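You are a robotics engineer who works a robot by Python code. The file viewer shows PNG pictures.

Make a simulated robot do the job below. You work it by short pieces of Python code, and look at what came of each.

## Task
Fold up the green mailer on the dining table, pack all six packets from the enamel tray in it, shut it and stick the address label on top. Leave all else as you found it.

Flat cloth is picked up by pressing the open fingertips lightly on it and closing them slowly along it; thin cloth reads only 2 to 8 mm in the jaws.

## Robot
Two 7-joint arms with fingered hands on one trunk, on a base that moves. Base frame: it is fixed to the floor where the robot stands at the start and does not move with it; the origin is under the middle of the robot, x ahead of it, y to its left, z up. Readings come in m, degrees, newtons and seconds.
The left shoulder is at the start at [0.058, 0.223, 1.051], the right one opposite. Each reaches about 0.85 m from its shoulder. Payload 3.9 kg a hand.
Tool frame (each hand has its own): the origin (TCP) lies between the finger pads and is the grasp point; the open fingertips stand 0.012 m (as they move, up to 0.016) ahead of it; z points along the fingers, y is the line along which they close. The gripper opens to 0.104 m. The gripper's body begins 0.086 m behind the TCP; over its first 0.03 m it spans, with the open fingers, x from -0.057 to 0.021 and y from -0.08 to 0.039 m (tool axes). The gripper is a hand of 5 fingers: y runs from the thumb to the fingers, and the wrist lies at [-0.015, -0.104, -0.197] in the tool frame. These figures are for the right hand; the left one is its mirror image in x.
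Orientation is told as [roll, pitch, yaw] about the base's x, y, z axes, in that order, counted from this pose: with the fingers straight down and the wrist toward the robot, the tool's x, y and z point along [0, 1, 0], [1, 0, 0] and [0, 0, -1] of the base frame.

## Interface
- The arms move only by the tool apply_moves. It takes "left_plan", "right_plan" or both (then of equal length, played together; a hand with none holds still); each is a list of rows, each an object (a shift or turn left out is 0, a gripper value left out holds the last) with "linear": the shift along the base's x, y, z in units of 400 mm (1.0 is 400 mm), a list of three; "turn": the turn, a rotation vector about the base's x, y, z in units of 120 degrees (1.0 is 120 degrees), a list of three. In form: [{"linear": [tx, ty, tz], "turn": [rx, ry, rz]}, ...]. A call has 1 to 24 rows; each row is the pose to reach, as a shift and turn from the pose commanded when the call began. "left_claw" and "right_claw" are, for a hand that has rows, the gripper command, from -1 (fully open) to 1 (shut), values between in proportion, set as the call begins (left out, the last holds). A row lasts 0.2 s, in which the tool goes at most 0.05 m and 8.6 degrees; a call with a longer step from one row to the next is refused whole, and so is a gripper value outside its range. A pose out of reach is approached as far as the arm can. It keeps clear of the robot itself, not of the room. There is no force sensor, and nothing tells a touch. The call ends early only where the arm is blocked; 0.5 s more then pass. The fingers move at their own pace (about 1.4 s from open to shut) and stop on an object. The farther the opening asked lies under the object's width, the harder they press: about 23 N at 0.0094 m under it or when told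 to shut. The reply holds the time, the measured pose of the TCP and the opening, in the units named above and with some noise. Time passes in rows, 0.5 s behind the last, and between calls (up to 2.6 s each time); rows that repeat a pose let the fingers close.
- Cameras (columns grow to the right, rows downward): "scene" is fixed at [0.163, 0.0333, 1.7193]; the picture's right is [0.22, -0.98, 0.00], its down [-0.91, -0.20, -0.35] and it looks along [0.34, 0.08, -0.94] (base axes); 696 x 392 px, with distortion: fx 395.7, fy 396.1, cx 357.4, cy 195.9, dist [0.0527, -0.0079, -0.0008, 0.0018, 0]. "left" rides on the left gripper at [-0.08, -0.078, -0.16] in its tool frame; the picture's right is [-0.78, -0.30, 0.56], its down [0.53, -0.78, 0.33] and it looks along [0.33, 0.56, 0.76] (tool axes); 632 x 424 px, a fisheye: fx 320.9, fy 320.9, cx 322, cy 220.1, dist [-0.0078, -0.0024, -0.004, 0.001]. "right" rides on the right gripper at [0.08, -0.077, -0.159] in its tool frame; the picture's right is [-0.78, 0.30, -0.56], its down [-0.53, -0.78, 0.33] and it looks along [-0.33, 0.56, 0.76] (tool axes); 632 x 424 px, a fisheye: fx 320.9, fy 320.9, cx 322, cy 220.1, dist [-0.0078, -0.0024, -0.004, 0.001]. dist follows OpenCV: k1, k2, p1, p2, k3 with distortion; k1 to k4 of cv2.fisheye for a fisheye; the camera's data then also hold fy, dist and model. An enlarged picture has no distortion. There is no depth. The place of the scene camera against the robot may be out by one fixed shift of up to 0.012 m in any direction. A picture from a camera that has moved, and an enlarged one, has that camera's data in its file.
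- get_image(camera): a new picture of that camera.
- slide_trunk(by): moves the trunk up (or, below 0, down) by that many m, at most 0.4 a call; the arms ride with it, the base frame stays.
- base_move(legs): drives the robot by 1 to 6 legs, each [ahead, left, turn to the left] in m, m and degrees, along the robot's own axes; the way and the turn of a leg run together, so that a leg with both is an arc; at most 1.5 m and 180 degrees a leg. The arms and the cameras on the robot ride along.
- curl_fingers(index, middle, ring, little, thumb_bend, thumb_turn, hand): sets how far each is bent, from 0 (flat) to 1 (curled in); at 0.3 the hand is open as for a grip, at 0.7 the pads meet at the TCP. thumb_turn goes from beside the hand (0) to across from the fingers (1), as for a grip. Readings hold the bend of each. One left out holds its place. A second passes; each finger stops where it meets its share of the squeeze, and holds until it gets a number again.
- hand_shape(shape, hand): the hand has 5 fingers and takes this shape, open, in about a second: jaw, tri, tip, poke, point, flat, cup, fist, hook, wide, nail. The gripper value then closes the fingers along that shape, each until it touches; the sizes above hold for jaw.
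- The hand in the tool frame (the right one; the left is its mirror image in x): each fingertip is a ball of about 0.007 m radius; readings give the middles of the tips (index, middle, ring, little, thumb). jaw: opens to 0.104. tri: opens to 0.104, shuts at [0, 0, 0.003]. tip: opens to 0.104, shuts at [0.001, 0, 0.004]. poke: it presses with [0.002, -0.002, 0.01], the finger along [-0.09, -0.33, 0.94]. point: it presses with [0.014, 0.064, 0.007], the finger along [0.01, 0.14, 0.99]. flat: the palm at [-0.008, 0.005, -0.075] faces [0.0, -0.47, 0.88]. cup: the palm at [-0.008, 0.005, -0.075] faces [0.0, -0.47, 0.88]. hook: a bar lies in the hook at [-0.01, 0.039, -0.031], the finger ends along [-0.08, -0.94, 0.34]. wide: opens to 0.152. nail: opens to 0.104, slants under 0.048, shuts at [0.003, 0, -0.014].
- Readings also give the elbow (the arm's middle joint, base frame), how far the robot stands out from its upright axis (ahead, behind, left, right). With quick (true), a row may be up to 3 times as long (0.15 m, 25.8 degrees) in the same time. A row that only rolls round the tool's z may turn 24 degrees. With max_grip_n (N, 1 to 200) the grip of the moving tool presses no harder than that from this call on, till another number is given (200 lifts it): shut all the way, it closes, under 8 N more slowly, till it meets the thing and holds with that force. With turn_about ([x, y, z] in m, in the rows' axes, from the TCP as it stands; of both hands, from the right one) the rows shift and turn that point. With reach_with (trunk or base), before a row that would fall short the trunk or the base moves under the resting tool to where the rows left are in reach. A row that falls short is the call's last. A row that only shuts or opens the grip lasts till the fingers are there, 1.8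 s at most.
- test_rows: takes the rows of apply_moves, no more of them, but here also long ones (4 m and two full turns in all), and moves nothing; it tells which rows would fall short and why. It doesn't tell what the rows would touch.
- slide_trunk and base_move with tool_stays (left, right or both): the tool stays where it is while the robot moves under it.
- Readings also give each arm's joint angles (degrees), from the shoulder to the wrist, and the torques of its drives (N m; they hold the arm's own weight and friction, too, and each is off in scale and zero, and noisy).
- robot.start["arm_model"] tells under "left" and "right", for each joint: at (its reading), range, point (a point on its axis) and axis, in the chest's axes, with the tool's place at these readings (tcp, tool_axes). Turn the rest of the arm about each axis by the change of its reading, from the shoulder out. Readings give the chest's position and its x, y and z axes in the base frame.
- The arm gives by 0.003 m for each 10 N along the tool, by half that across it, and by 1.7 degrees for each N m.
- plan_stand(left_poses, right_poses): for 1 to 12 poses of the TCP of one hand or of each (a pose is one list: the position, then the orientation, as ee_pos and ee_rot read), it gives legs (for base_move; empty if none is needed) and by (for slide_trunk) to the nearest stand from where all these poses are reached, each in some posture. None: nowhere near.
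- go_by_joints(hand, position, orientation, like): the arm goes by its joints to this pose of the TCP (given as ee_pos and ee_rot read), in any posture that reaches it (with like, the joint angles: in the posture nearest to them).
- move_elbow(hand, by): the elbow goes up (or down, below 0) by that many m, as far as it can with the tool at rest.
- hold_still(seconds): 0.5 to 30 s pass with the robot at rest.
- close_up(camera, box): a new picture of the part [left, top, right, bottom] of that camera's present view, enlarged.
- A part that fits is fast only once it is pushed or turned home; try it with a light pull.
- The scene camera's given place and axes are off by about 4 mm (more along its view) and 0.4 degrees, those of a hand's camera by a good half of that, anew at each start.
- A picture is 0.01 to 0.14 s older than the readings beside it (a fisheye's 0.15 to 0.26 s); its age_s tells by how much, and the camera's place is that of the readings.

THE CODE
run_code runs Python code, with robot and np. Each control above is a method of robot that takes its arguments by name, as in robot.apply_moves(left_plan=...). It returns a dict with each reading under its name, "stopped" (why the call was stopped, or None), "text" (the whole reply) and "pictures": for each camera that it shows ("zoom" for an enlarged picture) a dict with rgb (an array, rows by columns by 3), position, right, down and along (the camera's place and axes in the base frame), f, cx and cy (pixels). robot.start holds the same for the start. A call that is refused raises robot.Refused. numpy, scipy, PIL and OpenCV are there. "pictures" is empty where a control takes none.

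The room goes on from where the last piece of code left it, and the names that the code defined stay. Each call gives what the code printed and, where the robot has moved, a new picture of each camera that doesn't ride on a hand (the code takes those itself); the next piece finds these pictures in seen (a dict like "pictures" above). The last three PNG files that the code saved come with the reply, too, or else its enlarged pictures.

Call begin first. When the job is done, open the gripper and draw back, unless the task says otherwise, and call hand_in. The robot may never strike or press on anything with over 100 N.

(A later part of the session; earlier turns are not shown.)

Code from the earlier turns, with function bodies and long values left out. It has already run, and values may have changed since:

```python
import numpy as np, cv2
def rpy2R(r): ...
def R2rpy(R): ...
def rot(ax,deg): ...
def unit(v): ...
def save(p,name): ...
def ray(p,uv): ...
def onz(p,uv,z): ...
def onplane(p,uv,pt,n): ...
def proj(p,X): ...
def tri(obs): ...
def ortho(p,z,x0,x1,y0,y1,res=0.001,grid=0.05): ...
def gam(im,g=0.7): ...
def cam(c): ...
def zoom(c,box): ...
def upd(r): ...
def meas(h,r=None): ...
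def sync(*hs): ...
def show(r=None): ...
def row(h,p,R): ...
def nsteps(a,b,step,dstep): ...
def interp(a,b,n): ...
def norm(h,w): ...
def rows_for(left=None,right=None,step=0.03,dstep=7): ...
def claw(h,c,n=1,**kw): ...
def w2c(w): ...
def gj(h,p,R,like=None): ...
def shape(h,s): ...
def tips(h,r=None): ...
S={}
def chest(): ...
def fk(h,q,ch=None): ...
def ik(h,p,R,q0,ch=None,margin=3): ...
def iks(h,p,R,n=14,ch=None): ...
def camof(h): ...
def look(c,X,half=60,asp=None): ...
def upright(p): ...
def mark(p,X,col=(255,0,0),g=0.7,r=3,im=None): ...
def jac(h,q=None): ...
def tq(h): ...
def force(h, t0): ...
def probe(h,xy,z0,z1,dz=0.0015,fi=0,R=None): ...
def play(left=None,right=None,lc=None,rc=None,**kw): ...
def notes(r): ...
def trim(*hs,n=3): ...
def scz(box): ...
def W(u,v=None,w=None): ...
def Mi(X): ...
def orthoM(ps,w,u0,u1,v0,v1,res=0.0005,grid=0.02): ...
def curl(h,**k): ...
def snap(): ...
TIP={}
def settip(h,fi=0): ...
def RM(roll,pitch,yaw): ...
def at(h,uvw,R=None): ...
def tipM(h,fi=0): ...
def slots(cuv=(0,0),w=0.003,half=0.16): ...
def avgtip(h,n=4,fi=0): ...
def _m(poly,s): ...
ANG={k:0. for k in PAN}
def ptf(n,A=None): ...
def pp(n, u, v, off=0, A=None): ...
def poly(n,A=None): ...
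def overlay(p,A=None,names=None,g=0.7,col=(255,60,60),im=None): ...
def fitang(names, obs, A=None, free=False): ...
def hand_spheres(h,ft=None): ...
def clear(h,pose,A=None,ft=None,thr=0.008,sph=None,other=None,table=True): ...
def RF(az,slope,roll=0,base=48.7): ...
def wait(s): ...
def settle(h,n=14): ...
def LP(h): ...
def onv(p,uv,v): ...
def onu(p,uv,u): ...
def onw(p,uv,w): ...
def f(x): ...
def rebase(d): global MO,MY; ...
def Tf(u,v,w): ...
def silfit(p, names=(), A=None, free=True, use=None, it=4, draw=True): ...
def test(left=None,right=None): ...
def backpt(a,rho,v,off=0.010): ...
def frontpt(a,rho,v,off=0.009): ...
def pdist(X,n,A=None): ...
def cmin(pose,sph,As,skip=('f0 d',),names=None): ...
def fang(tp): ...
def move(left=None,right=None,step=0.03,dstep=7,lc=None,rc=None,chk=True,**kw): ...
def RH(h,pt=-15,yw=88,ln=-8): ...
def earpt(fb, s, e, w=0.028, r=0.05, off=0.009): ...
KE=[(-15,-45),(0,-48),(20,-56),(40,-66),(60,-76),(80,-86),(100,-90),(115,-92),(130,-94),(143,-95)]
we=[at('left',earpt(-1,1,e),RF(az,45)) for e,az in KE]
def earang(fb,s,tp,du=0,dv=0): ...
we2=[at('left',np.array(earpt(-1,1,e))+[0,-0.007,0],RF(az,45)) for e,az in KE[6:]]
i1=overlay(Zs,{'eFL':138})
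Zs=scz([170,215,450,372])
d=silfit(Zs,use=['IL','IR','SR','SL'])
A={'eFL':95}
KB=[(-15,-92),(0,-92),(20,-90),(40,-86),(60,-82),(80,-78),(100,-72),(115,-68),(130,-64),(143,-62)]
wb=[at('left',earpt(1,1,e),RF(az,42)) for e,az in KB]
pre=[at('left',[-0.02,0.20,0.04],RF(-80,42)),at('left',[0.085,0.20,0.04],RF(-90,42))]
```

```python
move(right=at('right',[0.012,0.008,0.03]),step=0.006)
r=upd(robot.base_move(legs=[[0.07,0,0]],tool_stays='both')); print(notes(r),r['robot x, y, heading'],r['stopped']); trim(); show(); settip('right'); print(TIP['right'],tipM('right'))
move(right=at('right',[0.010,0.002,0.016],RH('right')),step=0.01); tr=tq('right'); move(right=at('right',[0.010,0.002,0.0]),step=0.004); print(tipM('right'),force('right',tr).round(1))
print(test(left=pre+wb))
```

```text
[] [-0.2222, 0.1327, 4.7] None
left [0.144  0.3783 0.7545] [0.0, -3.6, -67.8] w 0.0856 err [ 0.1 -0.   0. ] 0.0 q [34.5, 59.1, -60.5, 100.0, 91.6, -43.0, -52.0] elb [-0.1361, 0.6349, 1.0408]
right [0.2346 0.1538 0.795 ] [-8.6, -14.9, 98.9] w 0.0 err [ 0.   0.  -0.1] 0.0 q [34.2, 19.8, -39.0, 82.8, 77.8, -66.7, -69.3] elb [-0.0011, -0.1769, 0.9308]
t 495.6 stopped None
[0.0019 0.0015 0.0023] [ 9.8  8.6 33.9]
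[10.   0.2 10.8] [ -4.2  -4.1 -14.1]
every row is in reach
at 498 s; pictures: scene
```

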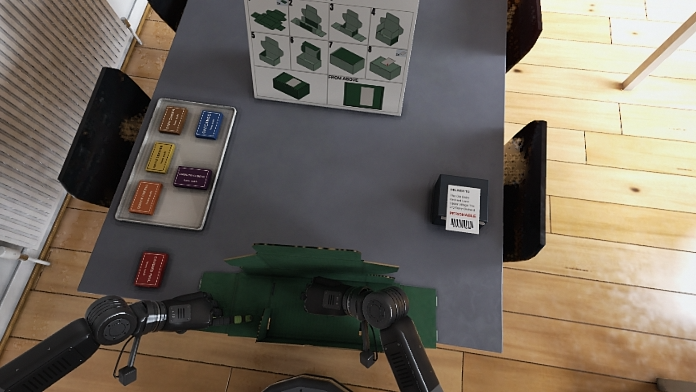

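```python
move(left=pre+wb[:1],step=0.02)
move(left=wb[1:6],step=0.006,dstep=4); print(tipM('left'),tipM('right'))
A={'eBL':78}
Zs=scz([170,215,450,372]); d=silfit(Zs,use=['IL','IR','SR','SL']); save(overlay(Zs,A),'a.png'); save(np.hstack([overlay(cam('left'),A),overlay(cam('right'),A)]),'b.png')
```

```text
[ 26.8 121.8  34.2] [10.  -2.3 10.1]
{'du': -1.3, 'dv': -2.7, 'dyaw': -0.1} inliers 0.64
at 508 s; pictures: scene, a.png, b.png
```

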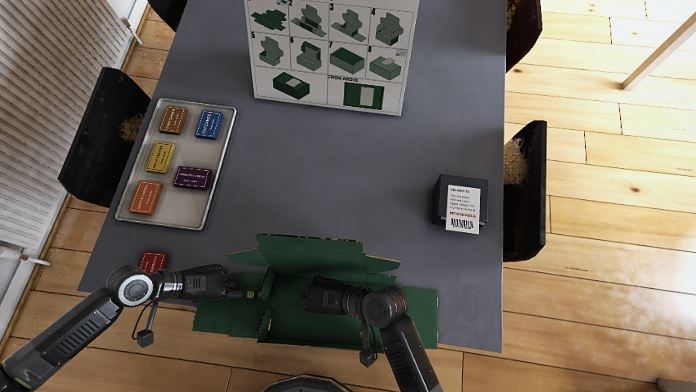

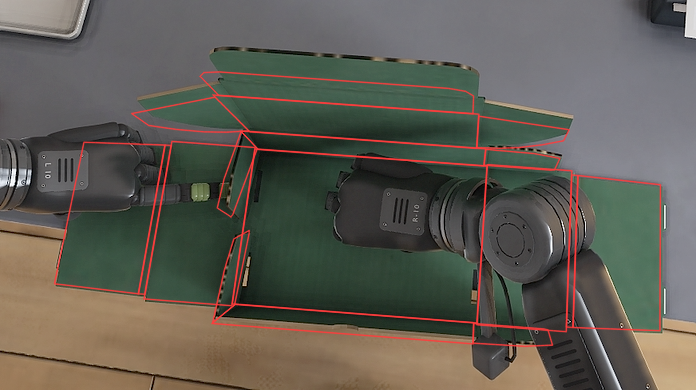

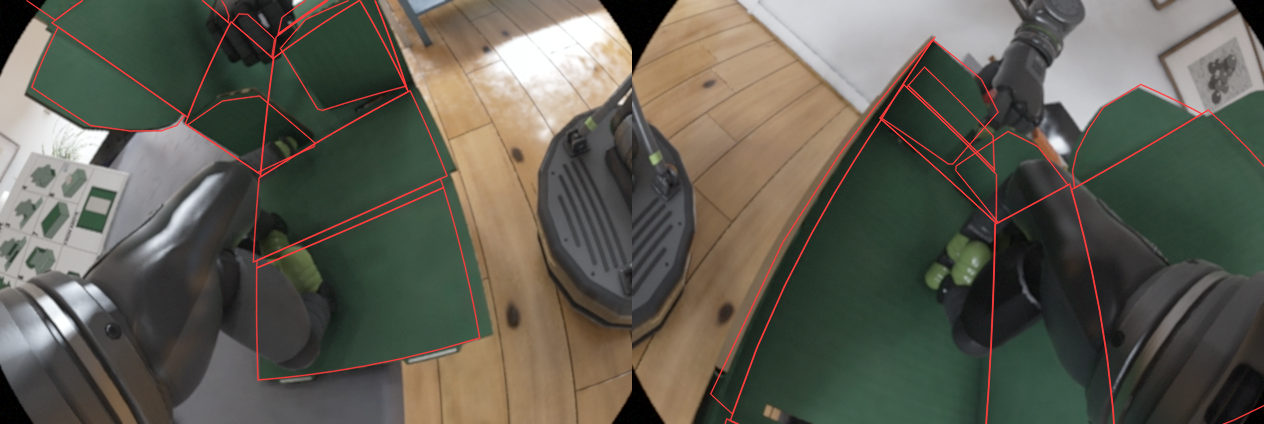

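```python
wb2=[at('left',np.array(earpt(1,1,e))+[0,-0.005,0],RF(az,42)) for e,az in KB[6:]]
move(left=wb2,step=0.006,dstep=4); print(tipM('left'),tipM('right'),earang(1,1,tipM('left'),3,-4))
Zs=scz([170,200,450,357]); i1=overlay(Zs,{'eBL':138,'B':80})
move(left=wb2[:3][::-1]+[wb[4]],step=0.01); wait(1); print(tipM('right'))
Zs=scz([170,200,450,357]); d=silfit(Zs,use=['IL','IR','SR','SL']); rebase(d); A={'eBL':95,'B':80}
save(np.vstack([i1,overlay(Zs,A)]),'a.png'); save(np.hstack([overlay(cam('left'),A),overlay(cam('right'),A)]),'b.png')
```

```text
[39.2 71.4 35. ] [ 9.6 -4.6  9.5] (143.9, 48.5)
[11.9  4.4  9.4]
{'du': 0.9, 'dv': 4.5, 'dyaw': -0.9} inliers 0.67
MO in table frame [-154.9  -15.7   -1. ] yaw 2.8
at 516 s; pictures: scene, a.png, b.png
```

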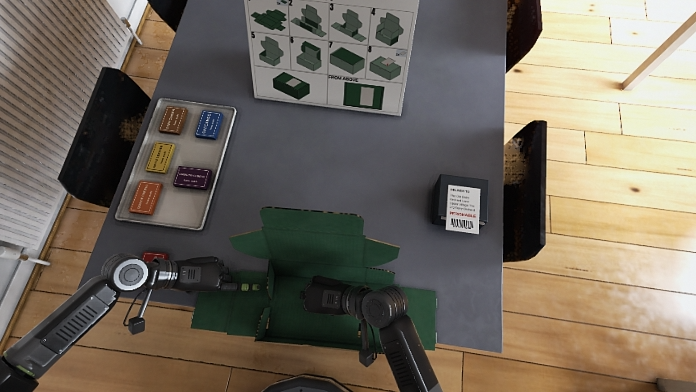

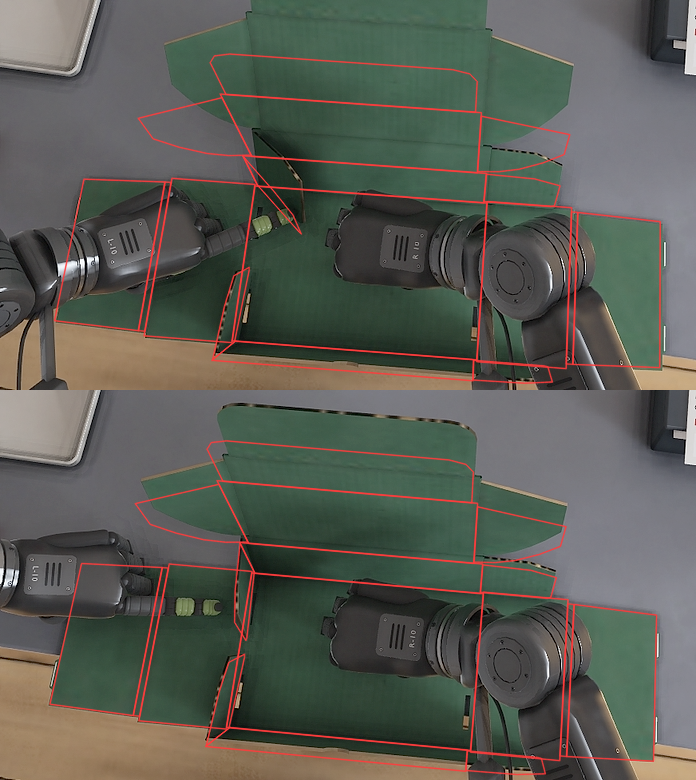

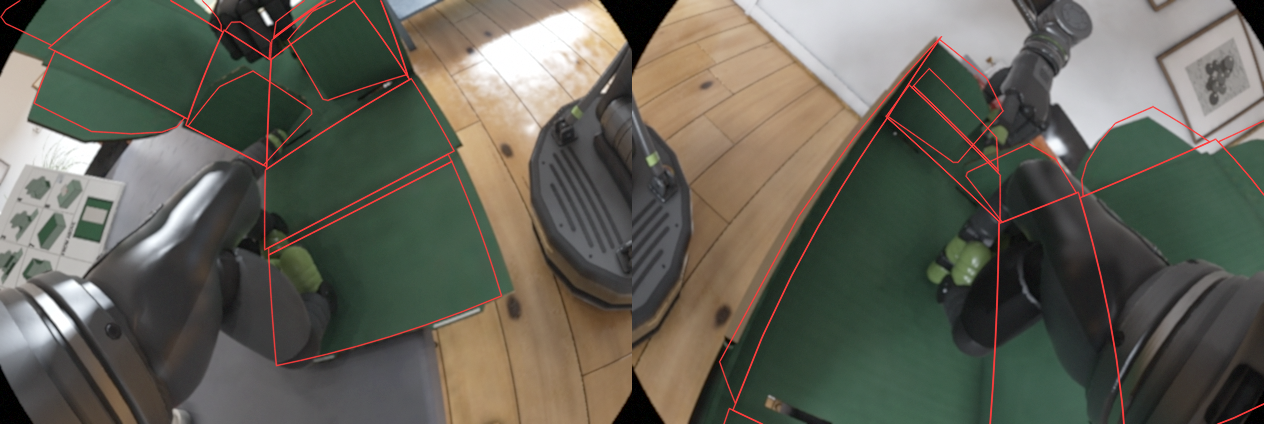

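```python
ANG.update(F=78,B=74,lid=-1,eFL=96,eBL=92)
move(right=at('right',[0.010,0.002,0.03]),step=0.006)
move(right=[at('right',[0.0,-0.04,0.10]),at('right',[-0.01,-0.16,0.14],RF(75,42))],left=[at('left',[0.02,0.17,0.06]),at('left',[0.0,0.20,0.16],RF(-80,42))],step=0.025)
shape('left','poke'); LP('right'); settle('left'); trim()
Zs=scz([170,200,450,357]); d=silfit(Zs,['B'],use=['IL','IR','SR','SL','tuck','dR','eFR']); rebase(d); ANG['B']=d['B']; save(overlay(Zs),'a.png')
hold=at('left',[0.012,-0.003,0.009],RH('left'))
wl=[at('left',[0.0,0.10,0.15],RH('left')),at('left',[0.008,0.01,0.09],RH('left')),at('left',[0.012,-0.003,0.017],RH('left'))]
print(test(left=wl),[clear('left',q,thr=0.006) for q in rows_for(left=wl)['left']], clear('left',hold,thr=0.015))
we=[at('right',np.array(earpt(-1,-1,e))+[-0.003 if e<50 else 0,0.005*min(1,max(e,0)/80),0],RF(-az,45)) for e,az in KE]
pre=[at('right',[-0.06,-0.21,0.13],RF(55,45)),at('right',[-0.115,-0.175,0.10],RF(45,45)),at('right',[-0.11,-0.165,0.035],RF(45,45))]
print(test(right=pre+we),[clear('right',q,thr=0.006) for q in rows_for(right=pre+we[:1])['right']])
for (e,az),q in zip(KE,we): print(e,clear('right',q,{'eFR':max(e,0)},thr=0.006,other=hold))
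```

```text
right [0.0, 0.93, 0.95, 0.96, 1.0, 1.0] [ 0.0123  0.097  -0.0247]
left [0.71, 0.93, 0.95, 0.96, 1.0, 1.0] [-0.0022 -0.0006  0.0031]
{'B': 76.1, 'du': -2.9, 'dv': -4.8, 'dyaw': -0.0} inliers 0.77
MO in table frame [-157.5  -20.6   -1. ] yaw 2.8
every row is in reach ['', '', '', '', '', '', '', '', '', '', '', '', '', ''] floor/f0 d:-1 table/f0 d:2
every row is in reach ['', '', '', '', '', '', '', '', '', '', '', '', '']
-15 
0 eFR/f0 d:-2 eFR/f0 m:-1
20 eFR/f0 d:-2 eFR/f0 m:2
40 eFR/f0 d:-3 eFR/f0 m:3
60 eFR/f0 d:-5 eFR/f0 m:3
80 eFR/f0 d:-6 eFR/f0 m:5
100 eFR/f0 d:-4
115 eFR/f0 d:-3
130 eFR/f0 d:-1
143 eFR/f0 d:0
at 540 s; pictures: scene, a.png
```

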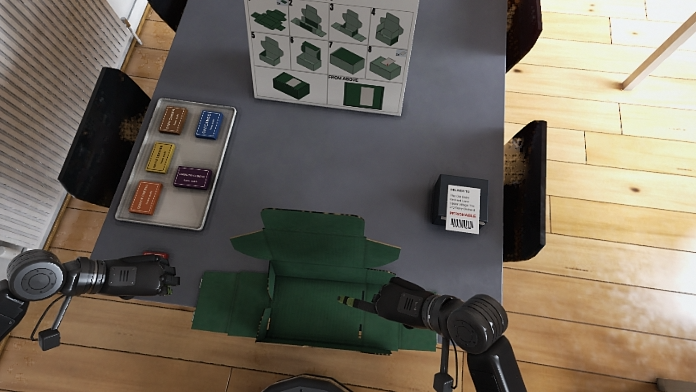

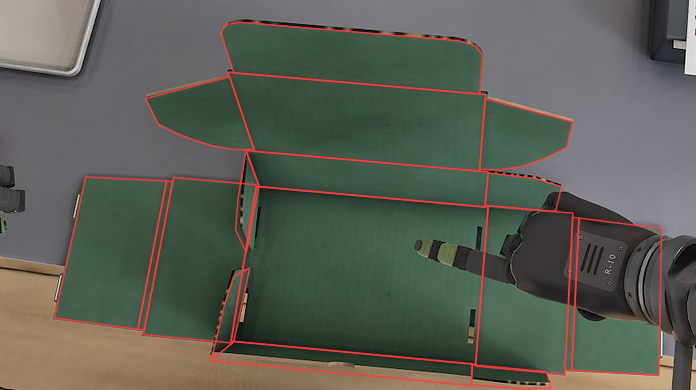

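```python
ANG['F']=80
move(right=pre,step=0.03)
move(left=wl,step=0.03); tl=tq('left'); move(left=at('left',[0.012,-0.003,-0.001]),step=0.004); print(tipM('left'),force('left',tl).round(1))
move(right=we[:1],step=0.01); move(right=we[1:6],step=0.006,dstep=4); print(tipM('right'),tipM('left'))
move(right=we[6:],step=0.006,dstep=4); print(tipM('right'),tipM('left'),earang(-1,-1,tipM('right'),0,5))
Zs=scz([170,215,450,372]); i1=overlay(Zs,{'eFR':138})
move(right=we[4:9][::-1],step=0.01); wait(1); print(tipM('left'))
Zs=scz([170,215,450,372]); d=silfit(Zs,use=['IL','IR','SR','SL']); rebase(d); A={'eFR':95}
save(np.vstack([i1,overlay(Zs,A)]),'a.png')
```

```text
[11.2 -2.4  9.5] [  1.   -2.2 -15.6]
[ -16.5 -123.2   26.4] [11.4 -4.7 11.9]
[-28.6 -66.2  34.3] [10.5 -4.6 12.4] (140.2, 57.0)
[12.3 -3.   7.5]
{'du': 0.1, 'dv': -0.6, 'dyaw': -4.0} inliers 0.67
MO in table frame [-157.4  -21.2   -1. ] yaw -1.2
at 564 s; pictures: scene, a.png
```

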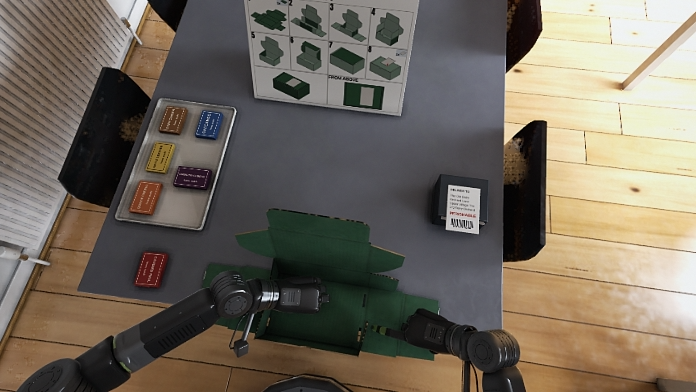

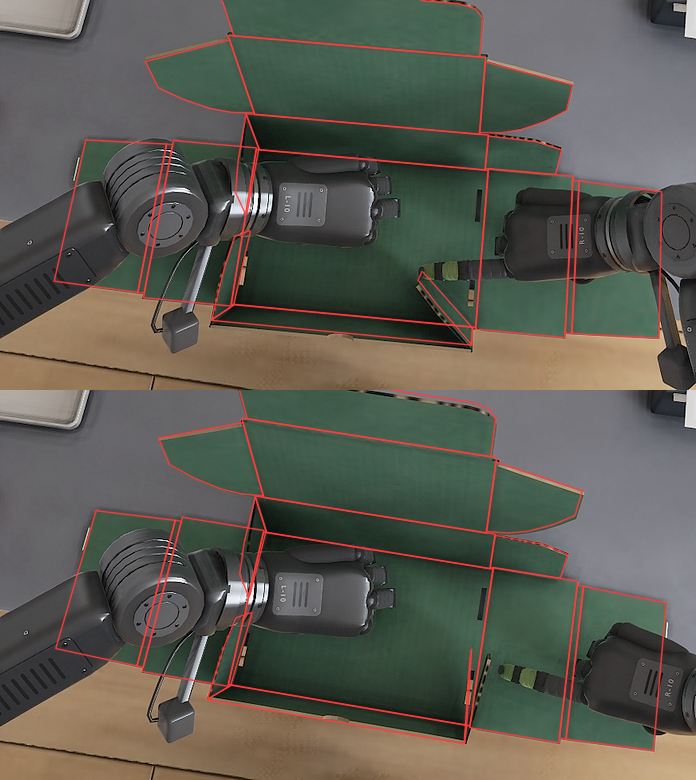

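```python
print(tipM('right'),tipM('left'),S['r']['left_fingertips'][0])
we=[at('right',np.array(earpt(-1,-1,e,r=0.041))+[-0.004,0.002,0],RF(-az,45)) for e,az in [(62,-78),(80,-86),(100,-90),(115,-92),(130,-94),(142,-95)]]
move(right=we[:1],step=0.01); move(right=we[1:],step=0.005,dstep=4); print(tipM('right'),tipM('left'),earang(-1,-1,tipM('right'),-7,2))
Zs=scz([270,260,400,372]); i1=overlay(Zs,{'eFR':138,'F':72}); pr=cam('right')
move(right=we[:5][::-1],step=0.006); wait(1); print(tipM('left'))
Zs=scz([170,215,450,372]); d=silfit(Zs,use=['IL','IR','SR','SL']); rebase(d); A={'eFR':95}
save(np.vstack([i1,overlay(Zs,A)]),'a.png')
```

```text
[ -21.8 -139.7   30.2] [12.3 -1.6  7.5] [-0.002, -0.0002, 0.0032]
[-42.7 -78.3  37.9] [10.4 -1.5  9.8] (139.7, 45.7)
[11.5 -2.5  9.5]
{'du': -0.6, 'dv': 0.2, 'dyaw': -0.5} inliers 0.64
MO in table frame [-158.  -21.   -1.] yaw -1.7
at 573 s; pictures: scene, a.png
```

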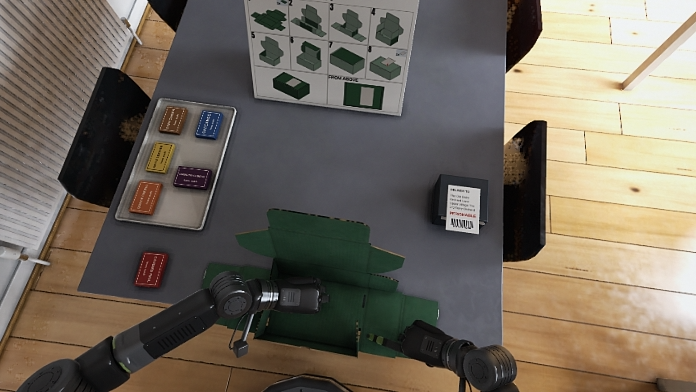

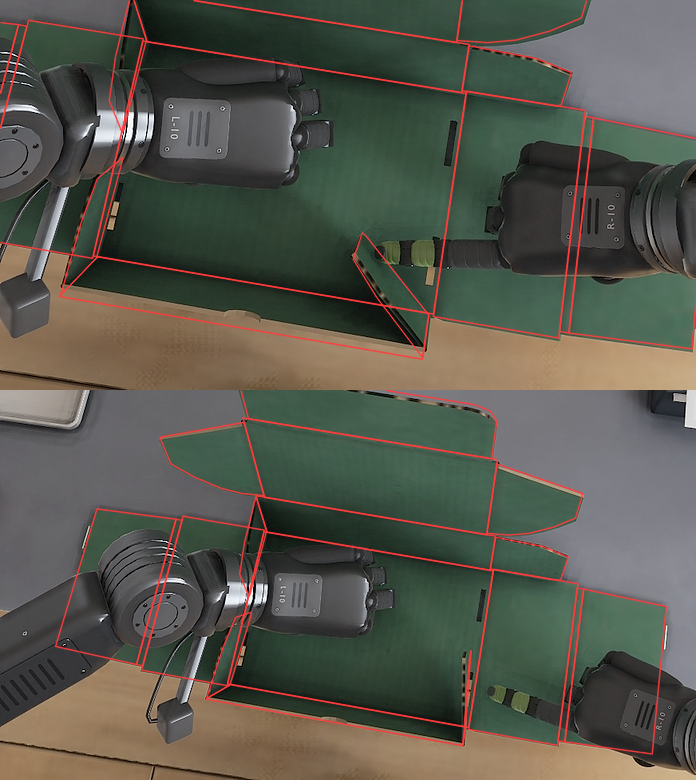

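```python
ANG.update(eFR=96,F=79)
def bp(e): return np.array(earpt(1,-1,e,w=0.030+0.004*max(0,e-80)/60,r=0.046))+[0.007,0.003*min(1,max(e,0)/80),0]
wb=[at('right',bp(e),RF(-az,42)) for e,az in KB]
pre=[at('right',[-0.02,-0.205,0.04],RF(80,42)),at('right',[0.09,-0.205,0.04],RF(90,42))]
print(test(right=pre+wb)); print([clear('right',q,thr=0.006) for q in rows_for(right=pre+wb[:1])['right']])
for (e,az),q in zip(KB,wb): print(e,clear('right',q,{'eBR':max(e,0)},thr=0.006,other=meas('left')))
move(right=pre+wb[:1],step=0.02)
move(right=wb[1:6],step=0.006,dstep=4); print(tipM('right'),tipM('left'))
move(right=wb[6:],step=0.005,dstep=4); print(tipM('right'),tipM('left'),earang(1,-1,tipM('right'),7,3))
Zs=scz([250,200,420,340]); i1=overlay(Zs,{'eBR':130,'B':58}); save(i1,'a.png')
```

```text
every row is in reach
['', '', '', '', '', '', '', '', 'eBR/f0 d:6', '']
-15 
0 eBR/f0 m:-2 eBR/f0 d:-1 eBR/f0 p:4
20 eBR/f0 d:-1 eBR/f0 m:2
40 eBR/f0 d:-2 eBR/f0 m:5
60 eBR/f0 d:-3
80 eBR/f0 d:-5
100 eBR/f0 d:-5
115 eBR/f0 d:-5
130 eBR/f0 d:-5
143 eBR/f0 d:-4
[  31.5 -120.6   36.6] [12.  -2.6  9.4]
[ 46.  -81.5  30.3] [11.9 -0.2  9.1] (139.4, 40.5)
at 585 s; pictures: scene, a.png
```

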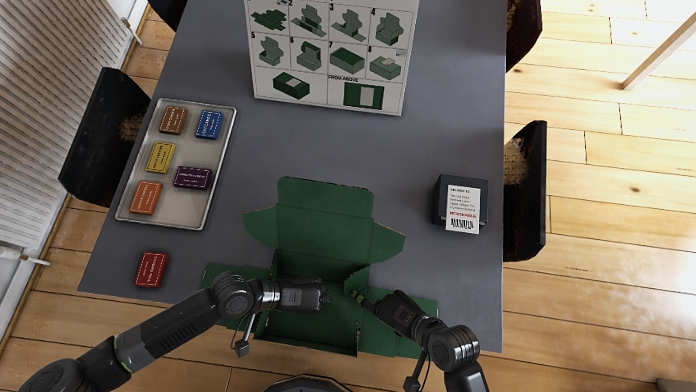

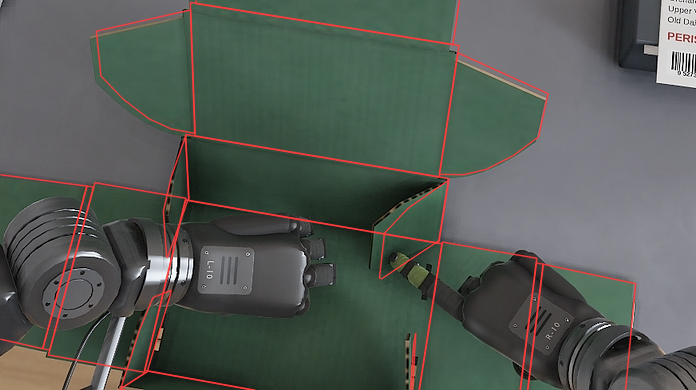

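```python
move(right=wb[4:9][::-1],step=0.006); wait(1)
move(left=at('left',[0.012,-0.003,0.03]),step=0.006)
move(left=[at('left',[0.008,0.01,0.10]),at('left',[0.0,0.20,0.15])],right=[at('right',[0.02,-0.16,0.05]),at('right',[0.0,-0.21,0.10],RF(75,42))],step=0.025)
Zs=scz([170,200,450,357]); d=silfit(Zs,['B'],use=['IL','IR','SR','SL','tuck','dR']); rebase(d); ANG.update(B=d['B'],eBR=95)
save(overlay(Zs),'a.png'); save(np.hstack([overlay(cam('left')),overlay(cam('right'))]),'b.png')
a=scz([235,255,305,350]); b=scz([325,260,395,362]); save(gam(np.hstack([a['rgb'][:,200:500],b['rgb'][:,200:500]])),'c.png')
```

```text
{'B': 68.4, 'du': -0.3, 'dv': 1.3, 'dyaw': 0.2} inliers 0.86
MO in table frame [-158.3  -19.7   -1. ] yaw -1.5
at 596 s; pictures: scene, a.png, b.png, c.png
```

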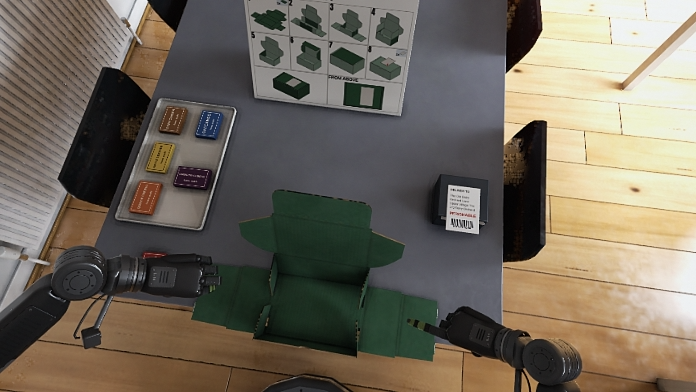

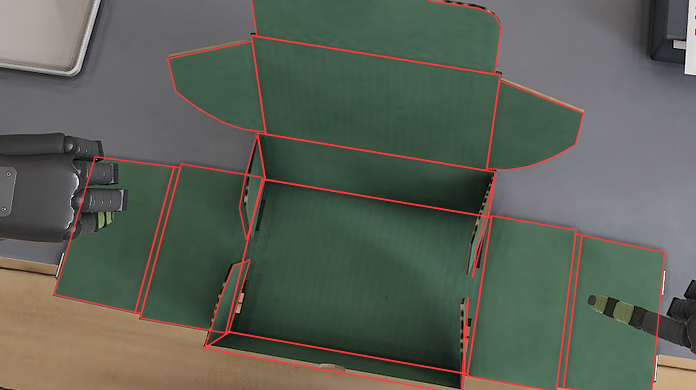

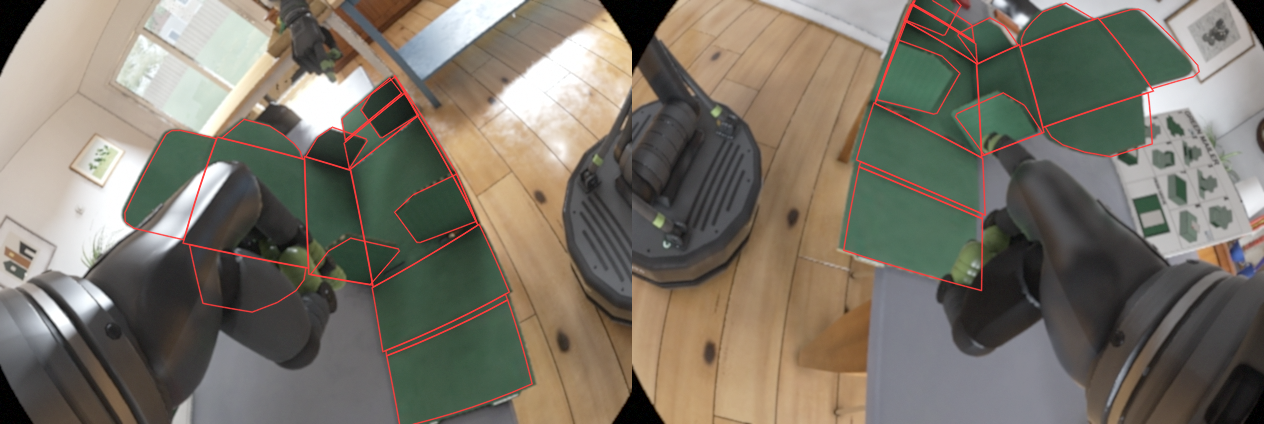

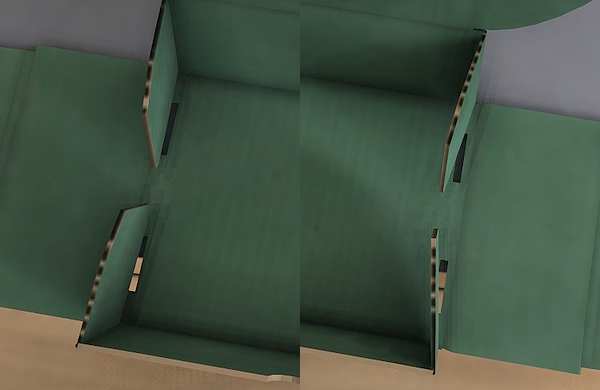

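```python
shape('right','poke'); move(left=at('left',[0.0,0.25,0.15])); LP('left'); settle('right'); trim()
sph=hand_spheres('right'); best=[]
for pt in (-15,-8,0,8):
  for v in (-0.05,-0.04,-0.03):
    for u in (-0.005,0.005):
      for ln in (-8,-3):
        q=at('right',[u,v,0.009],RH('right',pt,90,ln)); C,r_,nm=sph; X=Mi(q[0]+C@q[1].T); k=X[:,2]<0.16
        best.append((round(cmin(q,sph,[{'F':90,'B':90}],names=['F','eFR','B','lid','dR','eBR'])*1000,1),round((X[k,1]+r_[k]).max()*1000),pt,v,u,ln))
for b in sorted(best)[::-1][:14]: print([float(x) for x in b])
```

```text
left [0.0, 0.93, 0.95, 0.96, 1.0, 1.0] [-0.012   0.0961 -0.0248]
right [0.71, 0.93, 0.95, 0.96, 1.0, 1.0] [ 0.002  -0.001   0.0033]
[22.0, 25.0, 8.0, -0.03, -0.005, -8.0]
[18.3, 25.0, 8.0, -0.03, -0.005, -3.0]
[16.8, 25.0, 8.0, -0.03, 0.005, -8.0]
[13.9, 15.0, 8.0, -0.04, -0.005, -3.0]
[13.1, 15.0, 8.0, -0.04, 0.005, -8.0]
[13.0, 15.0, 8.0, -0.04, -0.005, -8.0]
[9.7, 17.0, 0.0, -0.03, -0.005, -3.0]
[9.2, 17.0, 0.0, -0.03, 0.005, -8.0]
[9.2, 17.0, 0.0, -0.03, -0.005, -8.0]
[8.6, 17.0, 0.0, -0.03, 0.005, -3.0]
[8.3, 25.0, 8.0, -0.03, 0.005, -3.0]
[8.3, 15.0, 8.0, -0.04, 0.005, -3.0]
[8.3, 5.0, 8.0, -0.05, 0.005, -3.0]
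[6.4, 5.0, 8.0, -0.05, -0.005, -3.0]
at 610 s; pictures: scene
```

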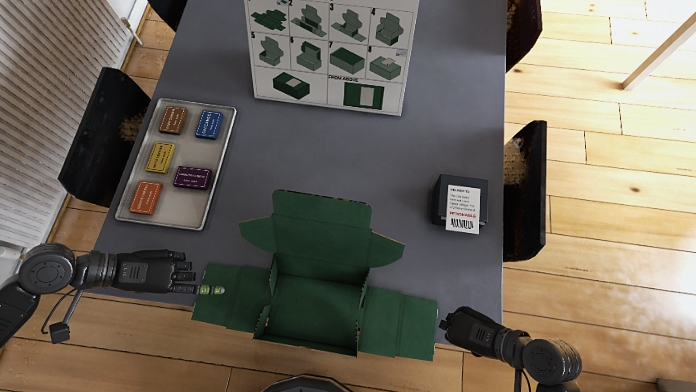

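```python
Rh=RH('right',-6,90,-6); hold=at('right',[0.003,-0.035,0.009],Rh); print(clear('right',hold,{'F':90,'B':90},thr=0.012))
wr=[at('right',[0.0,-0.17,0.14],Rh),at('right',[0.003,-0.035,0.12],Rh),at('right',[0.003,-0.035,0.017],Rh)]
print([clear('right',q,thr=0.004) for q in rows_for(right=wr)['right']])
move(right=wr,step=0.025); tr=tq('right'); move(right=at('right',[0.003,-0.035,0.001]),step=0.004); print(tipM('right'),force('right',tr).round(1))
pre=[at('left',[0.06,0.25,0.08],RF(-85,35)),at('left',[0.135,0.20,0.06],RF(-100,32)),at('left',backpt(52,0.06,0.13,0.009),RF(-103,32))]
KN=[(55,0.092),(66,0.092),(75,0.092),(84,0.092),(93,0.092)]
wn=[at('left',backpt(a,0.058,v,0.009),RF(-105,30)) for a,v in KN]
print(test(left=pre+wn)); print([clear('left',q,thr=0.004) for q in rows_for(left=pre+wn[:1])['left']])
for (a,v),q in zip(KN,wn): print(a,clear('left',q,{'B':max(a,68)},thr=0.006))
```

```text
eFR/th p:-4 floor/f0 d:-1 eFR/th m:0 table/f0 d:2
['', '', '', '', '', '', '', '', '', '', '', '', '', '', 'eFR/th p:-3 eFR/th m:1']
[  0.9 -34.6  12.1] [ -0.7  -1.2 -11.5]
left hand would fall short: row 2, 3, 4, 5, 6, 7, 8 (row 2: the arm is stretched; short by 0.085 m and 11.0 degrees; the last pose is in reach with the trunk moved by -0.15 m; with reach_with the robot looks for a place from which the rows are in reach)
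['', '', '', '', '', '', '', '', '', '', '', '', '', '', '']
55 
66 B/f0 m:2 B/f0 d:2 eBL/f0 m:2 eBL/f0 d:3 lid/f0 m:4 lid/f0 d:5 dL/f0 m:6
75 B/f0 d:0 B/f0 m:2 eBL/f0 m:2 eBL/f0 d:3 lid/f0 m:4 lid/f0 d:5 dL/f0 m:6
84 B/f0 d:0 B/f0 m:4 eBL/f0 m:5 eBL/f0 d:5
93 B/f0 d:0
at 616 s; pictures: scene
```

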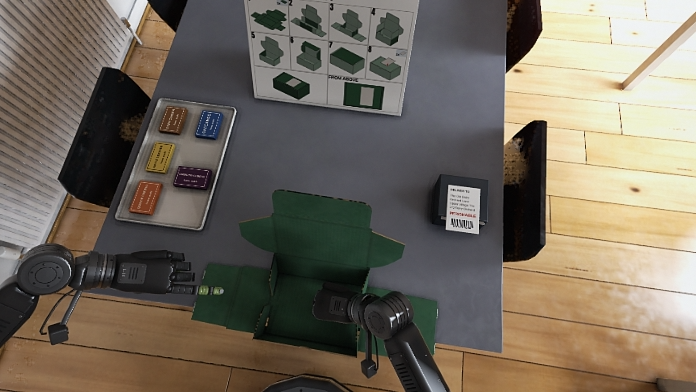

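```python
move(right=at('right',[0.003,-0.035,0.022]),step=0.006)
r=upd(robot.slide_trunk(by=-0.09,tool_stays='both')); print(notes(r),r['stopped']); trim(); show()
move(right=at('right',[0.003,-0.035,0.017],Rh)); tr=tq('right'); move(right=at('right',[0.003,-0.035,0.001]),step=0.004); print(tipM('right'),force('right',tr).round(1))
for az in (-100,-92,-84):
    pre=[at('left',[0.06,0.25,0.08],RF(-80,35)),at('left',[0.125,0.20,0.06],RF(az+5,32)),at('left',backpt(52,0.06,0.13,0.009),RF(az,32))]
    wn=[at('left',backpt(a,0.058,v,0.009),RF(az,30)) for a,v in KN]; t=test(left=pre+wn); print(az,t)
    if t.startswith('every'): break
print([clear('left',q,thr=0.004) for q in rows_for(left=pre+wn[:1])['left']])
for (a,v),q in zip(KN,wn): print(a,clear('left',q,{'B':max(a,68)},thr=0.006))
```

```text
[] None
left [0.2064 0.3971 0.9132] [8.2, -14.9, -82.4] w 0.0859 err [ 0.  -0.1 -0.1] 0.0 q [58.2, 66.5, -44.4, 104.7, 117.8, -67.1, -61.5] elb [-0.1022, 0.659, 1.0166]
right [0.2278 0.1123 0.7854] [-5.8, -6.3, 93.5] w 0.0 err [ 0.  0. -0.] 0.0 q [42.5, 27.9, -37.6, 103.8, 72.0, -78.0, -44.2] elb [0.0332, -0.2154, 0.8648]
t 620.7 stopped None
[  2.4 -33.7  11.6] [ -5.2  -7.  -12.5]
-100 left hand would fall short: row 2, 3 (row 2: the arm is stretched; short by 0.006 m and 1.0 degrees; another posture of the arm reaches the last pose; with reach_with the robot looks for a place from which the rows are in reach)
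-92 every row is in reach
['', '', '', '', '', '', '', '', '', '', '', '', '', '', '']
55 
66 B/f0 m:-1 B/f0 d:-1 eBL/f0 m:-1 eBL/f0 d:0 dL/f0 p:2 dL/f0 m:2 lid/f0 m:3 lid/f0 d:4 dL/f0 d:6
75 B/f0 m:-1 B/f0 d:-1 eBL/f0 m:-1 eBL/f0 d:0 lid/f0 m:3 lid/f0 d:3 dL/f0 p:3 dL/f0 m:3 dL/f0 d:5
84 B/f0 d:0 B/f0 m:1 eBL/f0 m:1 eBL/f0 d:2 lid/f0 m:5 lid/f0 d:5 dL/f0 m:6
93 B/f0 d:0 B/f0 m:3 eBL/f0 m:4 eBL/f0 d:4
at 623 s; pictures: scene
```

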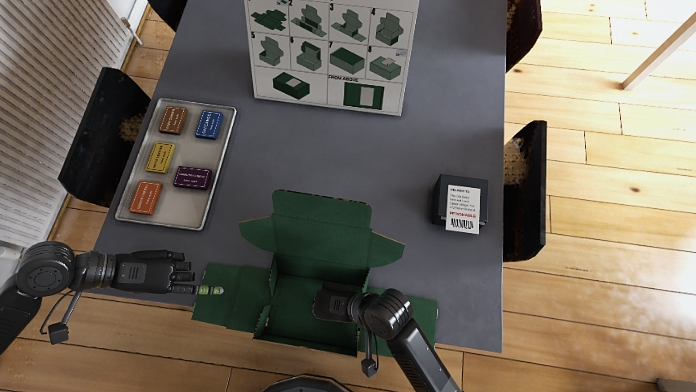

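```python
pre[1]=at('left',[0.125,0.195,0.07],RF(-87,34))
move(left=pre+wn[:1],step=0.02)
move(left=wn[1:],step=0.005); wait(3); print(tipM('left'),tipM('right'))
Zs=scz([170,200,450,357]); i1=overlay(Zs,{'B':92})
move(left=wn[1:4][::-1],step=0.003); wait(1)
Zs=scz([170,200,450,357]); save(np.vstack([i1,overlay(Zs,{'B':85})]),'a.png'); save(np.hstack([overlay(cam('left'),{'B':85}),overlay(cam('right'),{'B':85})]),'b.png')
```

```text
[79.6 92.  55.2] [  3.1 -34.2  13.6]
at 637 s; pictures: scene, a.png, b.png
```

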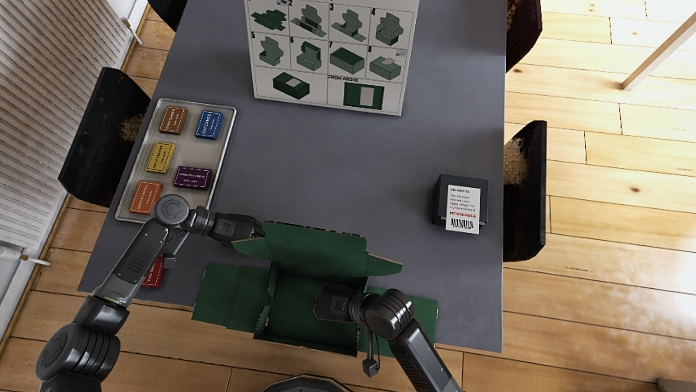

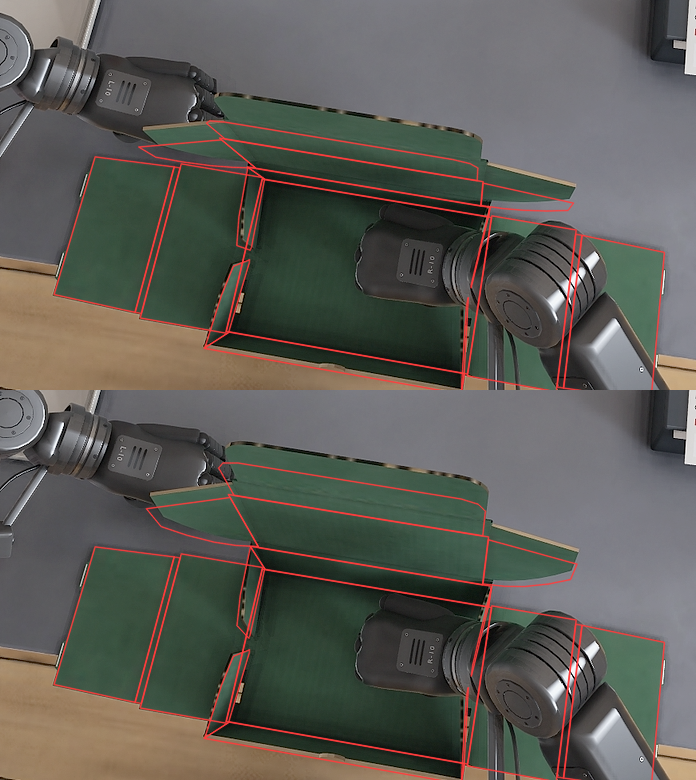

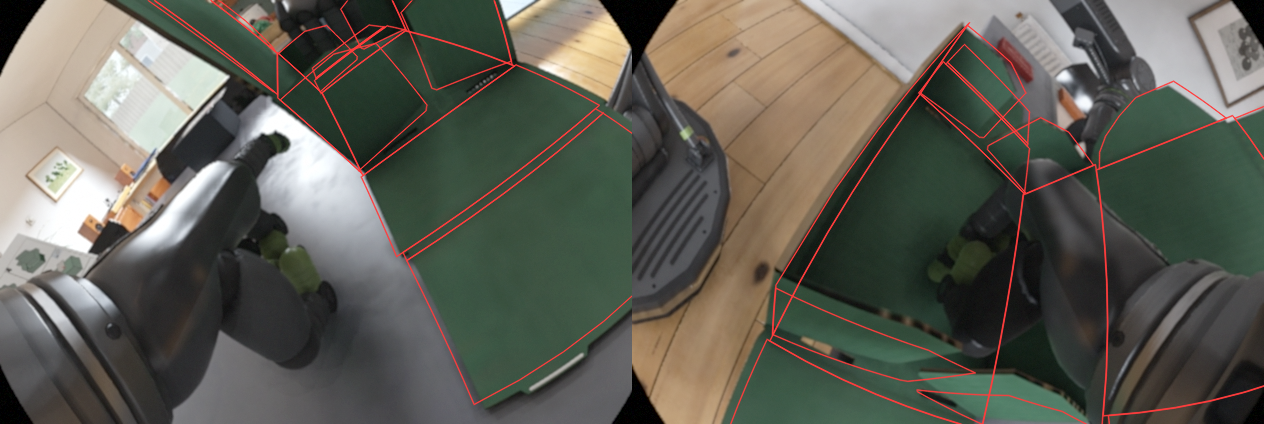

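```python
print(fitang(['B','lid'],[(Zs,('tuck',363,85),(240,53)),(Zs,('tuck',363,-85),(478,82)),(Zs,('lid',289,-101),(491,131)),(Zs,('B',151,-109),(492,194))],{'B':83}))
ANG.update(B=83,lid=-2)
pa=[at('left',[0.11,0.20,0.075],RF(-87,34)),at('left',[0.03,0.235,0.11],RF(-70,38)),at('left',[-0.11,0.17,0.11],RF(-40,38)),at('left',[-0.115,0.08,0.062],RF(-35,35))]
print(test(left=pa),[clear('left',q,thr=0.006,other=meas('right')) for q in rows_for(left=pa)['left']])
move(left=pa,step=0.03)
move(left=at('left',[-0.078,0.07,0.062]),step=0.004); wait(1); print(tipM('left'),tipM('right'))
move(left=at('left',[-0.10,0.075,0.065]),step=0.005); wait(1)
Zs=scz([170,215,450,372]); save(overlay(Zs,{'F':88}),'a.png'); save(np.hstack([overlay(cam('left'),{'F':88}),overlay(cam('right'),{'F':88})]),'b.png')
```

```text
({'B': 83.9, 'lid': -4.4}, array([4.6, 4. , 0.3, 0.5]))
left hand would fall short: row 3, 4 (row 3: joint 4 at its end (1 is at the shoulder); short by 0.031 m and 4.0 degrees; the last pose is in reach with the trunk moved by 0.05 m; with reach_with the robot looks for a place from which the rows are in reach) ['', '', '', '', '', '', '', '', '', '', '', '', '', '', '', '', '', '', '', '']
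Traceback (most recent call last):
  File "code96", line 5, in <module>
    move(left=pa,step=0.03)
    ~~~~^^^^^^^^^^^^^^^^^^^
  File "code75", line 4, in move
    if not t.startswith('every'): raise RuntimeError('not run: '+t)
                                  ^^^^^^^^^^^^^^^^^^^^^^^^^^^^^^^^^
RuntimeError: not run: left hand would fall short: row 3, 4 (row 3: joint 4 at its end (1 is at the shoulder); short by 0.031 m and 4.0 degrees; the last pose is in reach with the trunk moved by 0.05 m; with reach_with the robot looks for a place from which the rows are in reach)
at 637 s; pictures: scene
```

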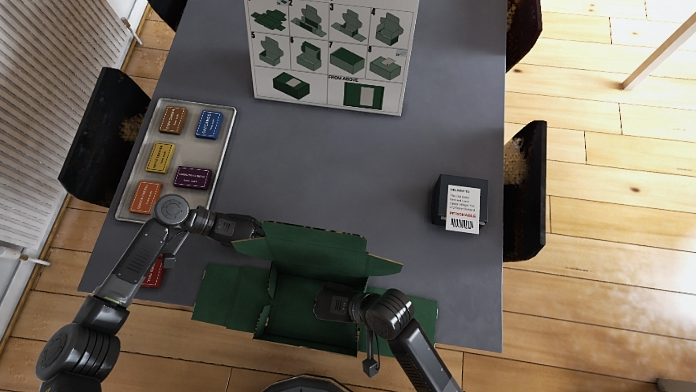

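```python
ANG.update(B=84,lid=-4)
move(left=pa[:2],step=0.03)
move(right=at('right',[0.003,-0.035,0.022]),step=0.006)
r=upd(robot.base_move(legs=[[-0.085,0,0]],tool_stays='both')); print(notes(r),r['robot x, y, heading'],r['stopped']); trim()
move(right=at('right',[0.003,-0.035,0.017],Rh)); tr=tq('right'); move(right=at('right',[0.003,-0.035,0.001]),step=0.004); print(tipM('right'),force('right',tr).round(1))
move(left=pa[2:],step=0.03)
move(left=at('left',[-0.078,0.07,0.062]),step=0.004); wait(1); print(tipM('left'),tipM('right'))
move(left=at('left',[-0.10,0.075,0.065]),step=0.005); wait(1)
Zs=scz([170,215,450,372]); d=silfit(Zs,use=['IL','IR','SR','SL']); save(overlay(Zs,{'F':88}),'a.png'); save(np.hstack([overlay(cam('left'),{'F':88}),overlay(cam('right'),{'F':88})]),'b.png')
```

```text
[] [-0.3135, 0.1278, 4.4] None
[  3.3 -31.9  12.2] [ -3.1  -3.8 -12.6]
[-80.   69.9  62.1] [  3.5 -31.3  12.3]
{'du': 2.1, 'dv': 1.7, 'dyaw': -0.7} inliers 0.80
at 655 s; pictures: scene, a.png, b.png
```

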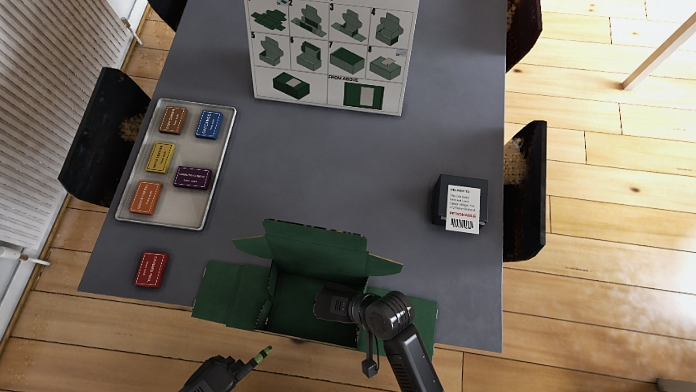

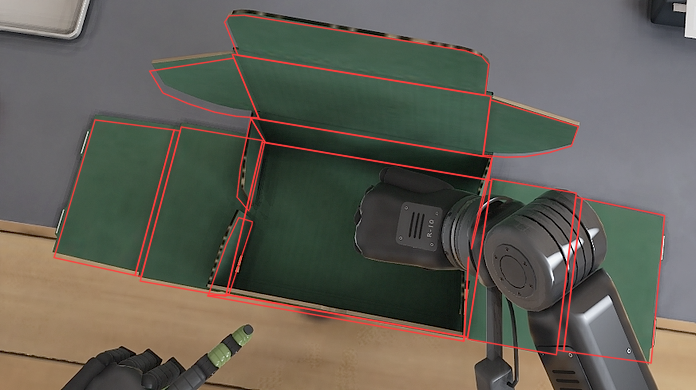

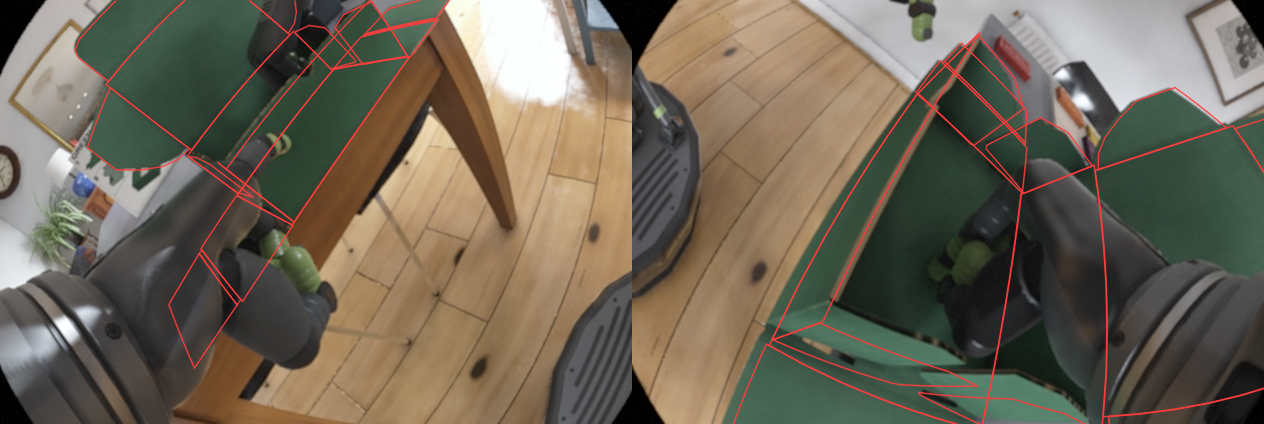

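```python
rebase(d); ANG['F']=87
def sidept(s,a,r,u,off=0.009):
    a=np.radians(a); return [u,s*(0.112+r*np.cos(a)+off*np.sin(a)),0.0015+r*np.sin(a)-off*np.cos(a)]
def rollpt(s,psi,r,u,off=0.009):
    a=np.radians(psi); hv=0.112-0.006*np.sin(a/2); hw=0.0825+0.006*np.cos(a/2)
    return [u,s*(hv-r*np.sin(a)+off*np.cos(a)),hw+r*np.cos(a)+off*np.sin(a)]
KS=[(-8,.068,-0.057,15,-5),(0,.068,-0.057,15,-5),(20,.068,-0.053,18,-3),(35,.072,-0.046,25,0),(50,.10,-0.04,40,8),(65,.125,-0.03,60,12),(80,.135,-0.018,78,12),(90,.142,-0.01,86,14)]
ws=[at('left',sidept(1,a,r,u),RF(-az,sl)) for a,r,u,az,sl in KS]
pre=[at('left',[-0.115,0.17,0.04],RF(-25,15)),at('left',[-0.10,0.19,-0.02],RF(-15,-5))]
KR=[(20,.06,20),(40,.06,32),(60,.06,44),(80,.06,56),(100,.06,66),(120,.058,76),(135,.056,84),(150,.052,88),(165,.048,91),(180,.046,94)]
wro=[at('left',rollpt(1,p_,r,-0.01),RF(-88,sl)) for p_,r,sl in KR]
print(test(left=pre+ws+wro)); print([clear('left',q,thr=0.004) for q in rows_for(left=pre+ws[:1])['left']])
for k,q in zip(KS,ws): print(k[0],clear('left',q,{'SL':max(k[0],0)},thr=0.008,other=meas('right')))
for k,q in zip(KR,wro): print(k[0],clear('left',q,{'SL':90,'spL':k[0]/2,'IL':k[0]/2},thr=0.008,other=meas('right')))
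```

```text
MO in table frame [-156.1  -18.    -1. ] yaw -2.2
every row is in reach
['', '', '', '', '', '', '', '', '', '']
-8 SL/f0 m:5 SL/f0 d:6
0 SL/f0 m:-3 SL/f0 d:-3 IL/f0 m:5 IL/f0 d:6
20 SL/f0 m:-2 SL/f0 d:-2 IL/f0 m:3 IL/f0 d:3
35 SL/f0 d:0 SL/f0 m:1 IL/f0 m:1 IL/f0 d:2
50 IL/f0 d:0 IL/f0 m:5
65 IL/f0 d:0
80 IL/f0 d:0
90 IL/f0 d:0
20 IL/f0 d:0
40 IL/f0 d:0
60 IL/f0 d:0
80 IL/f0 d:0
100 IL/f0 d:1
120 IL/f0 d:1
135 IL/f0 d:1 IL/f1 p:1 IL/f1 m:2 SL/f1 p:6 SL/f1 m:7 IL/f2 p:8
150 IL/f1 p:-3 SL/f1 p:-2 IL/f1 m:-2 SL/f1 m:-1 IL/f0 d:1 IL/f2 p:4 SL/f2 p:5 IL/f2 m:5 SL/f2 m:6 eBL/f1 p:8
165 SL/f1 p:0 SL/f1 m:1 IL/f0 d:1 IL/f1 p:5 SL/f2 p:6 IL/f1 m:6 SL/f2 m:7
180 eFL/f0 d:-3 IL/f0 d:1 eFL/f0 m:3 SL/f0 d:7 SL/f1 p:7 IL/f0 m:7 IL/f0 p:8
at 655 s; pictures: scene
```

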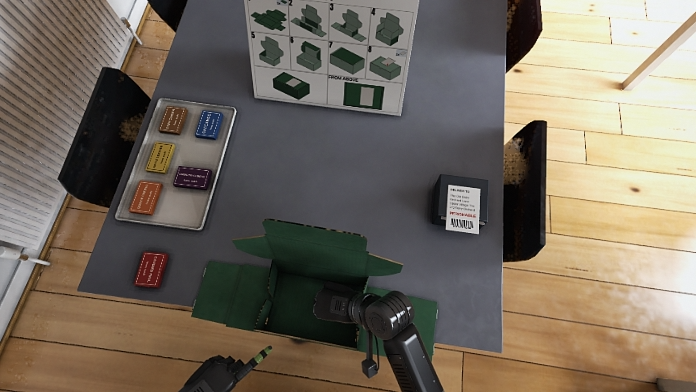

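```python
move(left=pre+ws[:1],step=0.02); print(tipM('left'))
move(left=ws[1:5],step=0.006,dstep=4); print(tipM('left'),tipM('right'))
A={'SL':46,'spL':4,'IL':4}
Zs=scz([170,215,450,372]); d=silfit(Zs,use=['IR','SR']); save(overlay(Zs,A),'a.png'); save(np.hstack([overlay(cam('left'),A),overlay(cam('right'),A)]),'b.png')
```

```text
[-59.7 176.5 -14.7]
[-36.5 188.7  69.4] [  1.9 -34.4  11.3]
{'du': 0.6, 'dv': -0.4, 'dyaw': -0.2} inliers 0.66
at 664 s; pictures: scene, a.png, b.png
```

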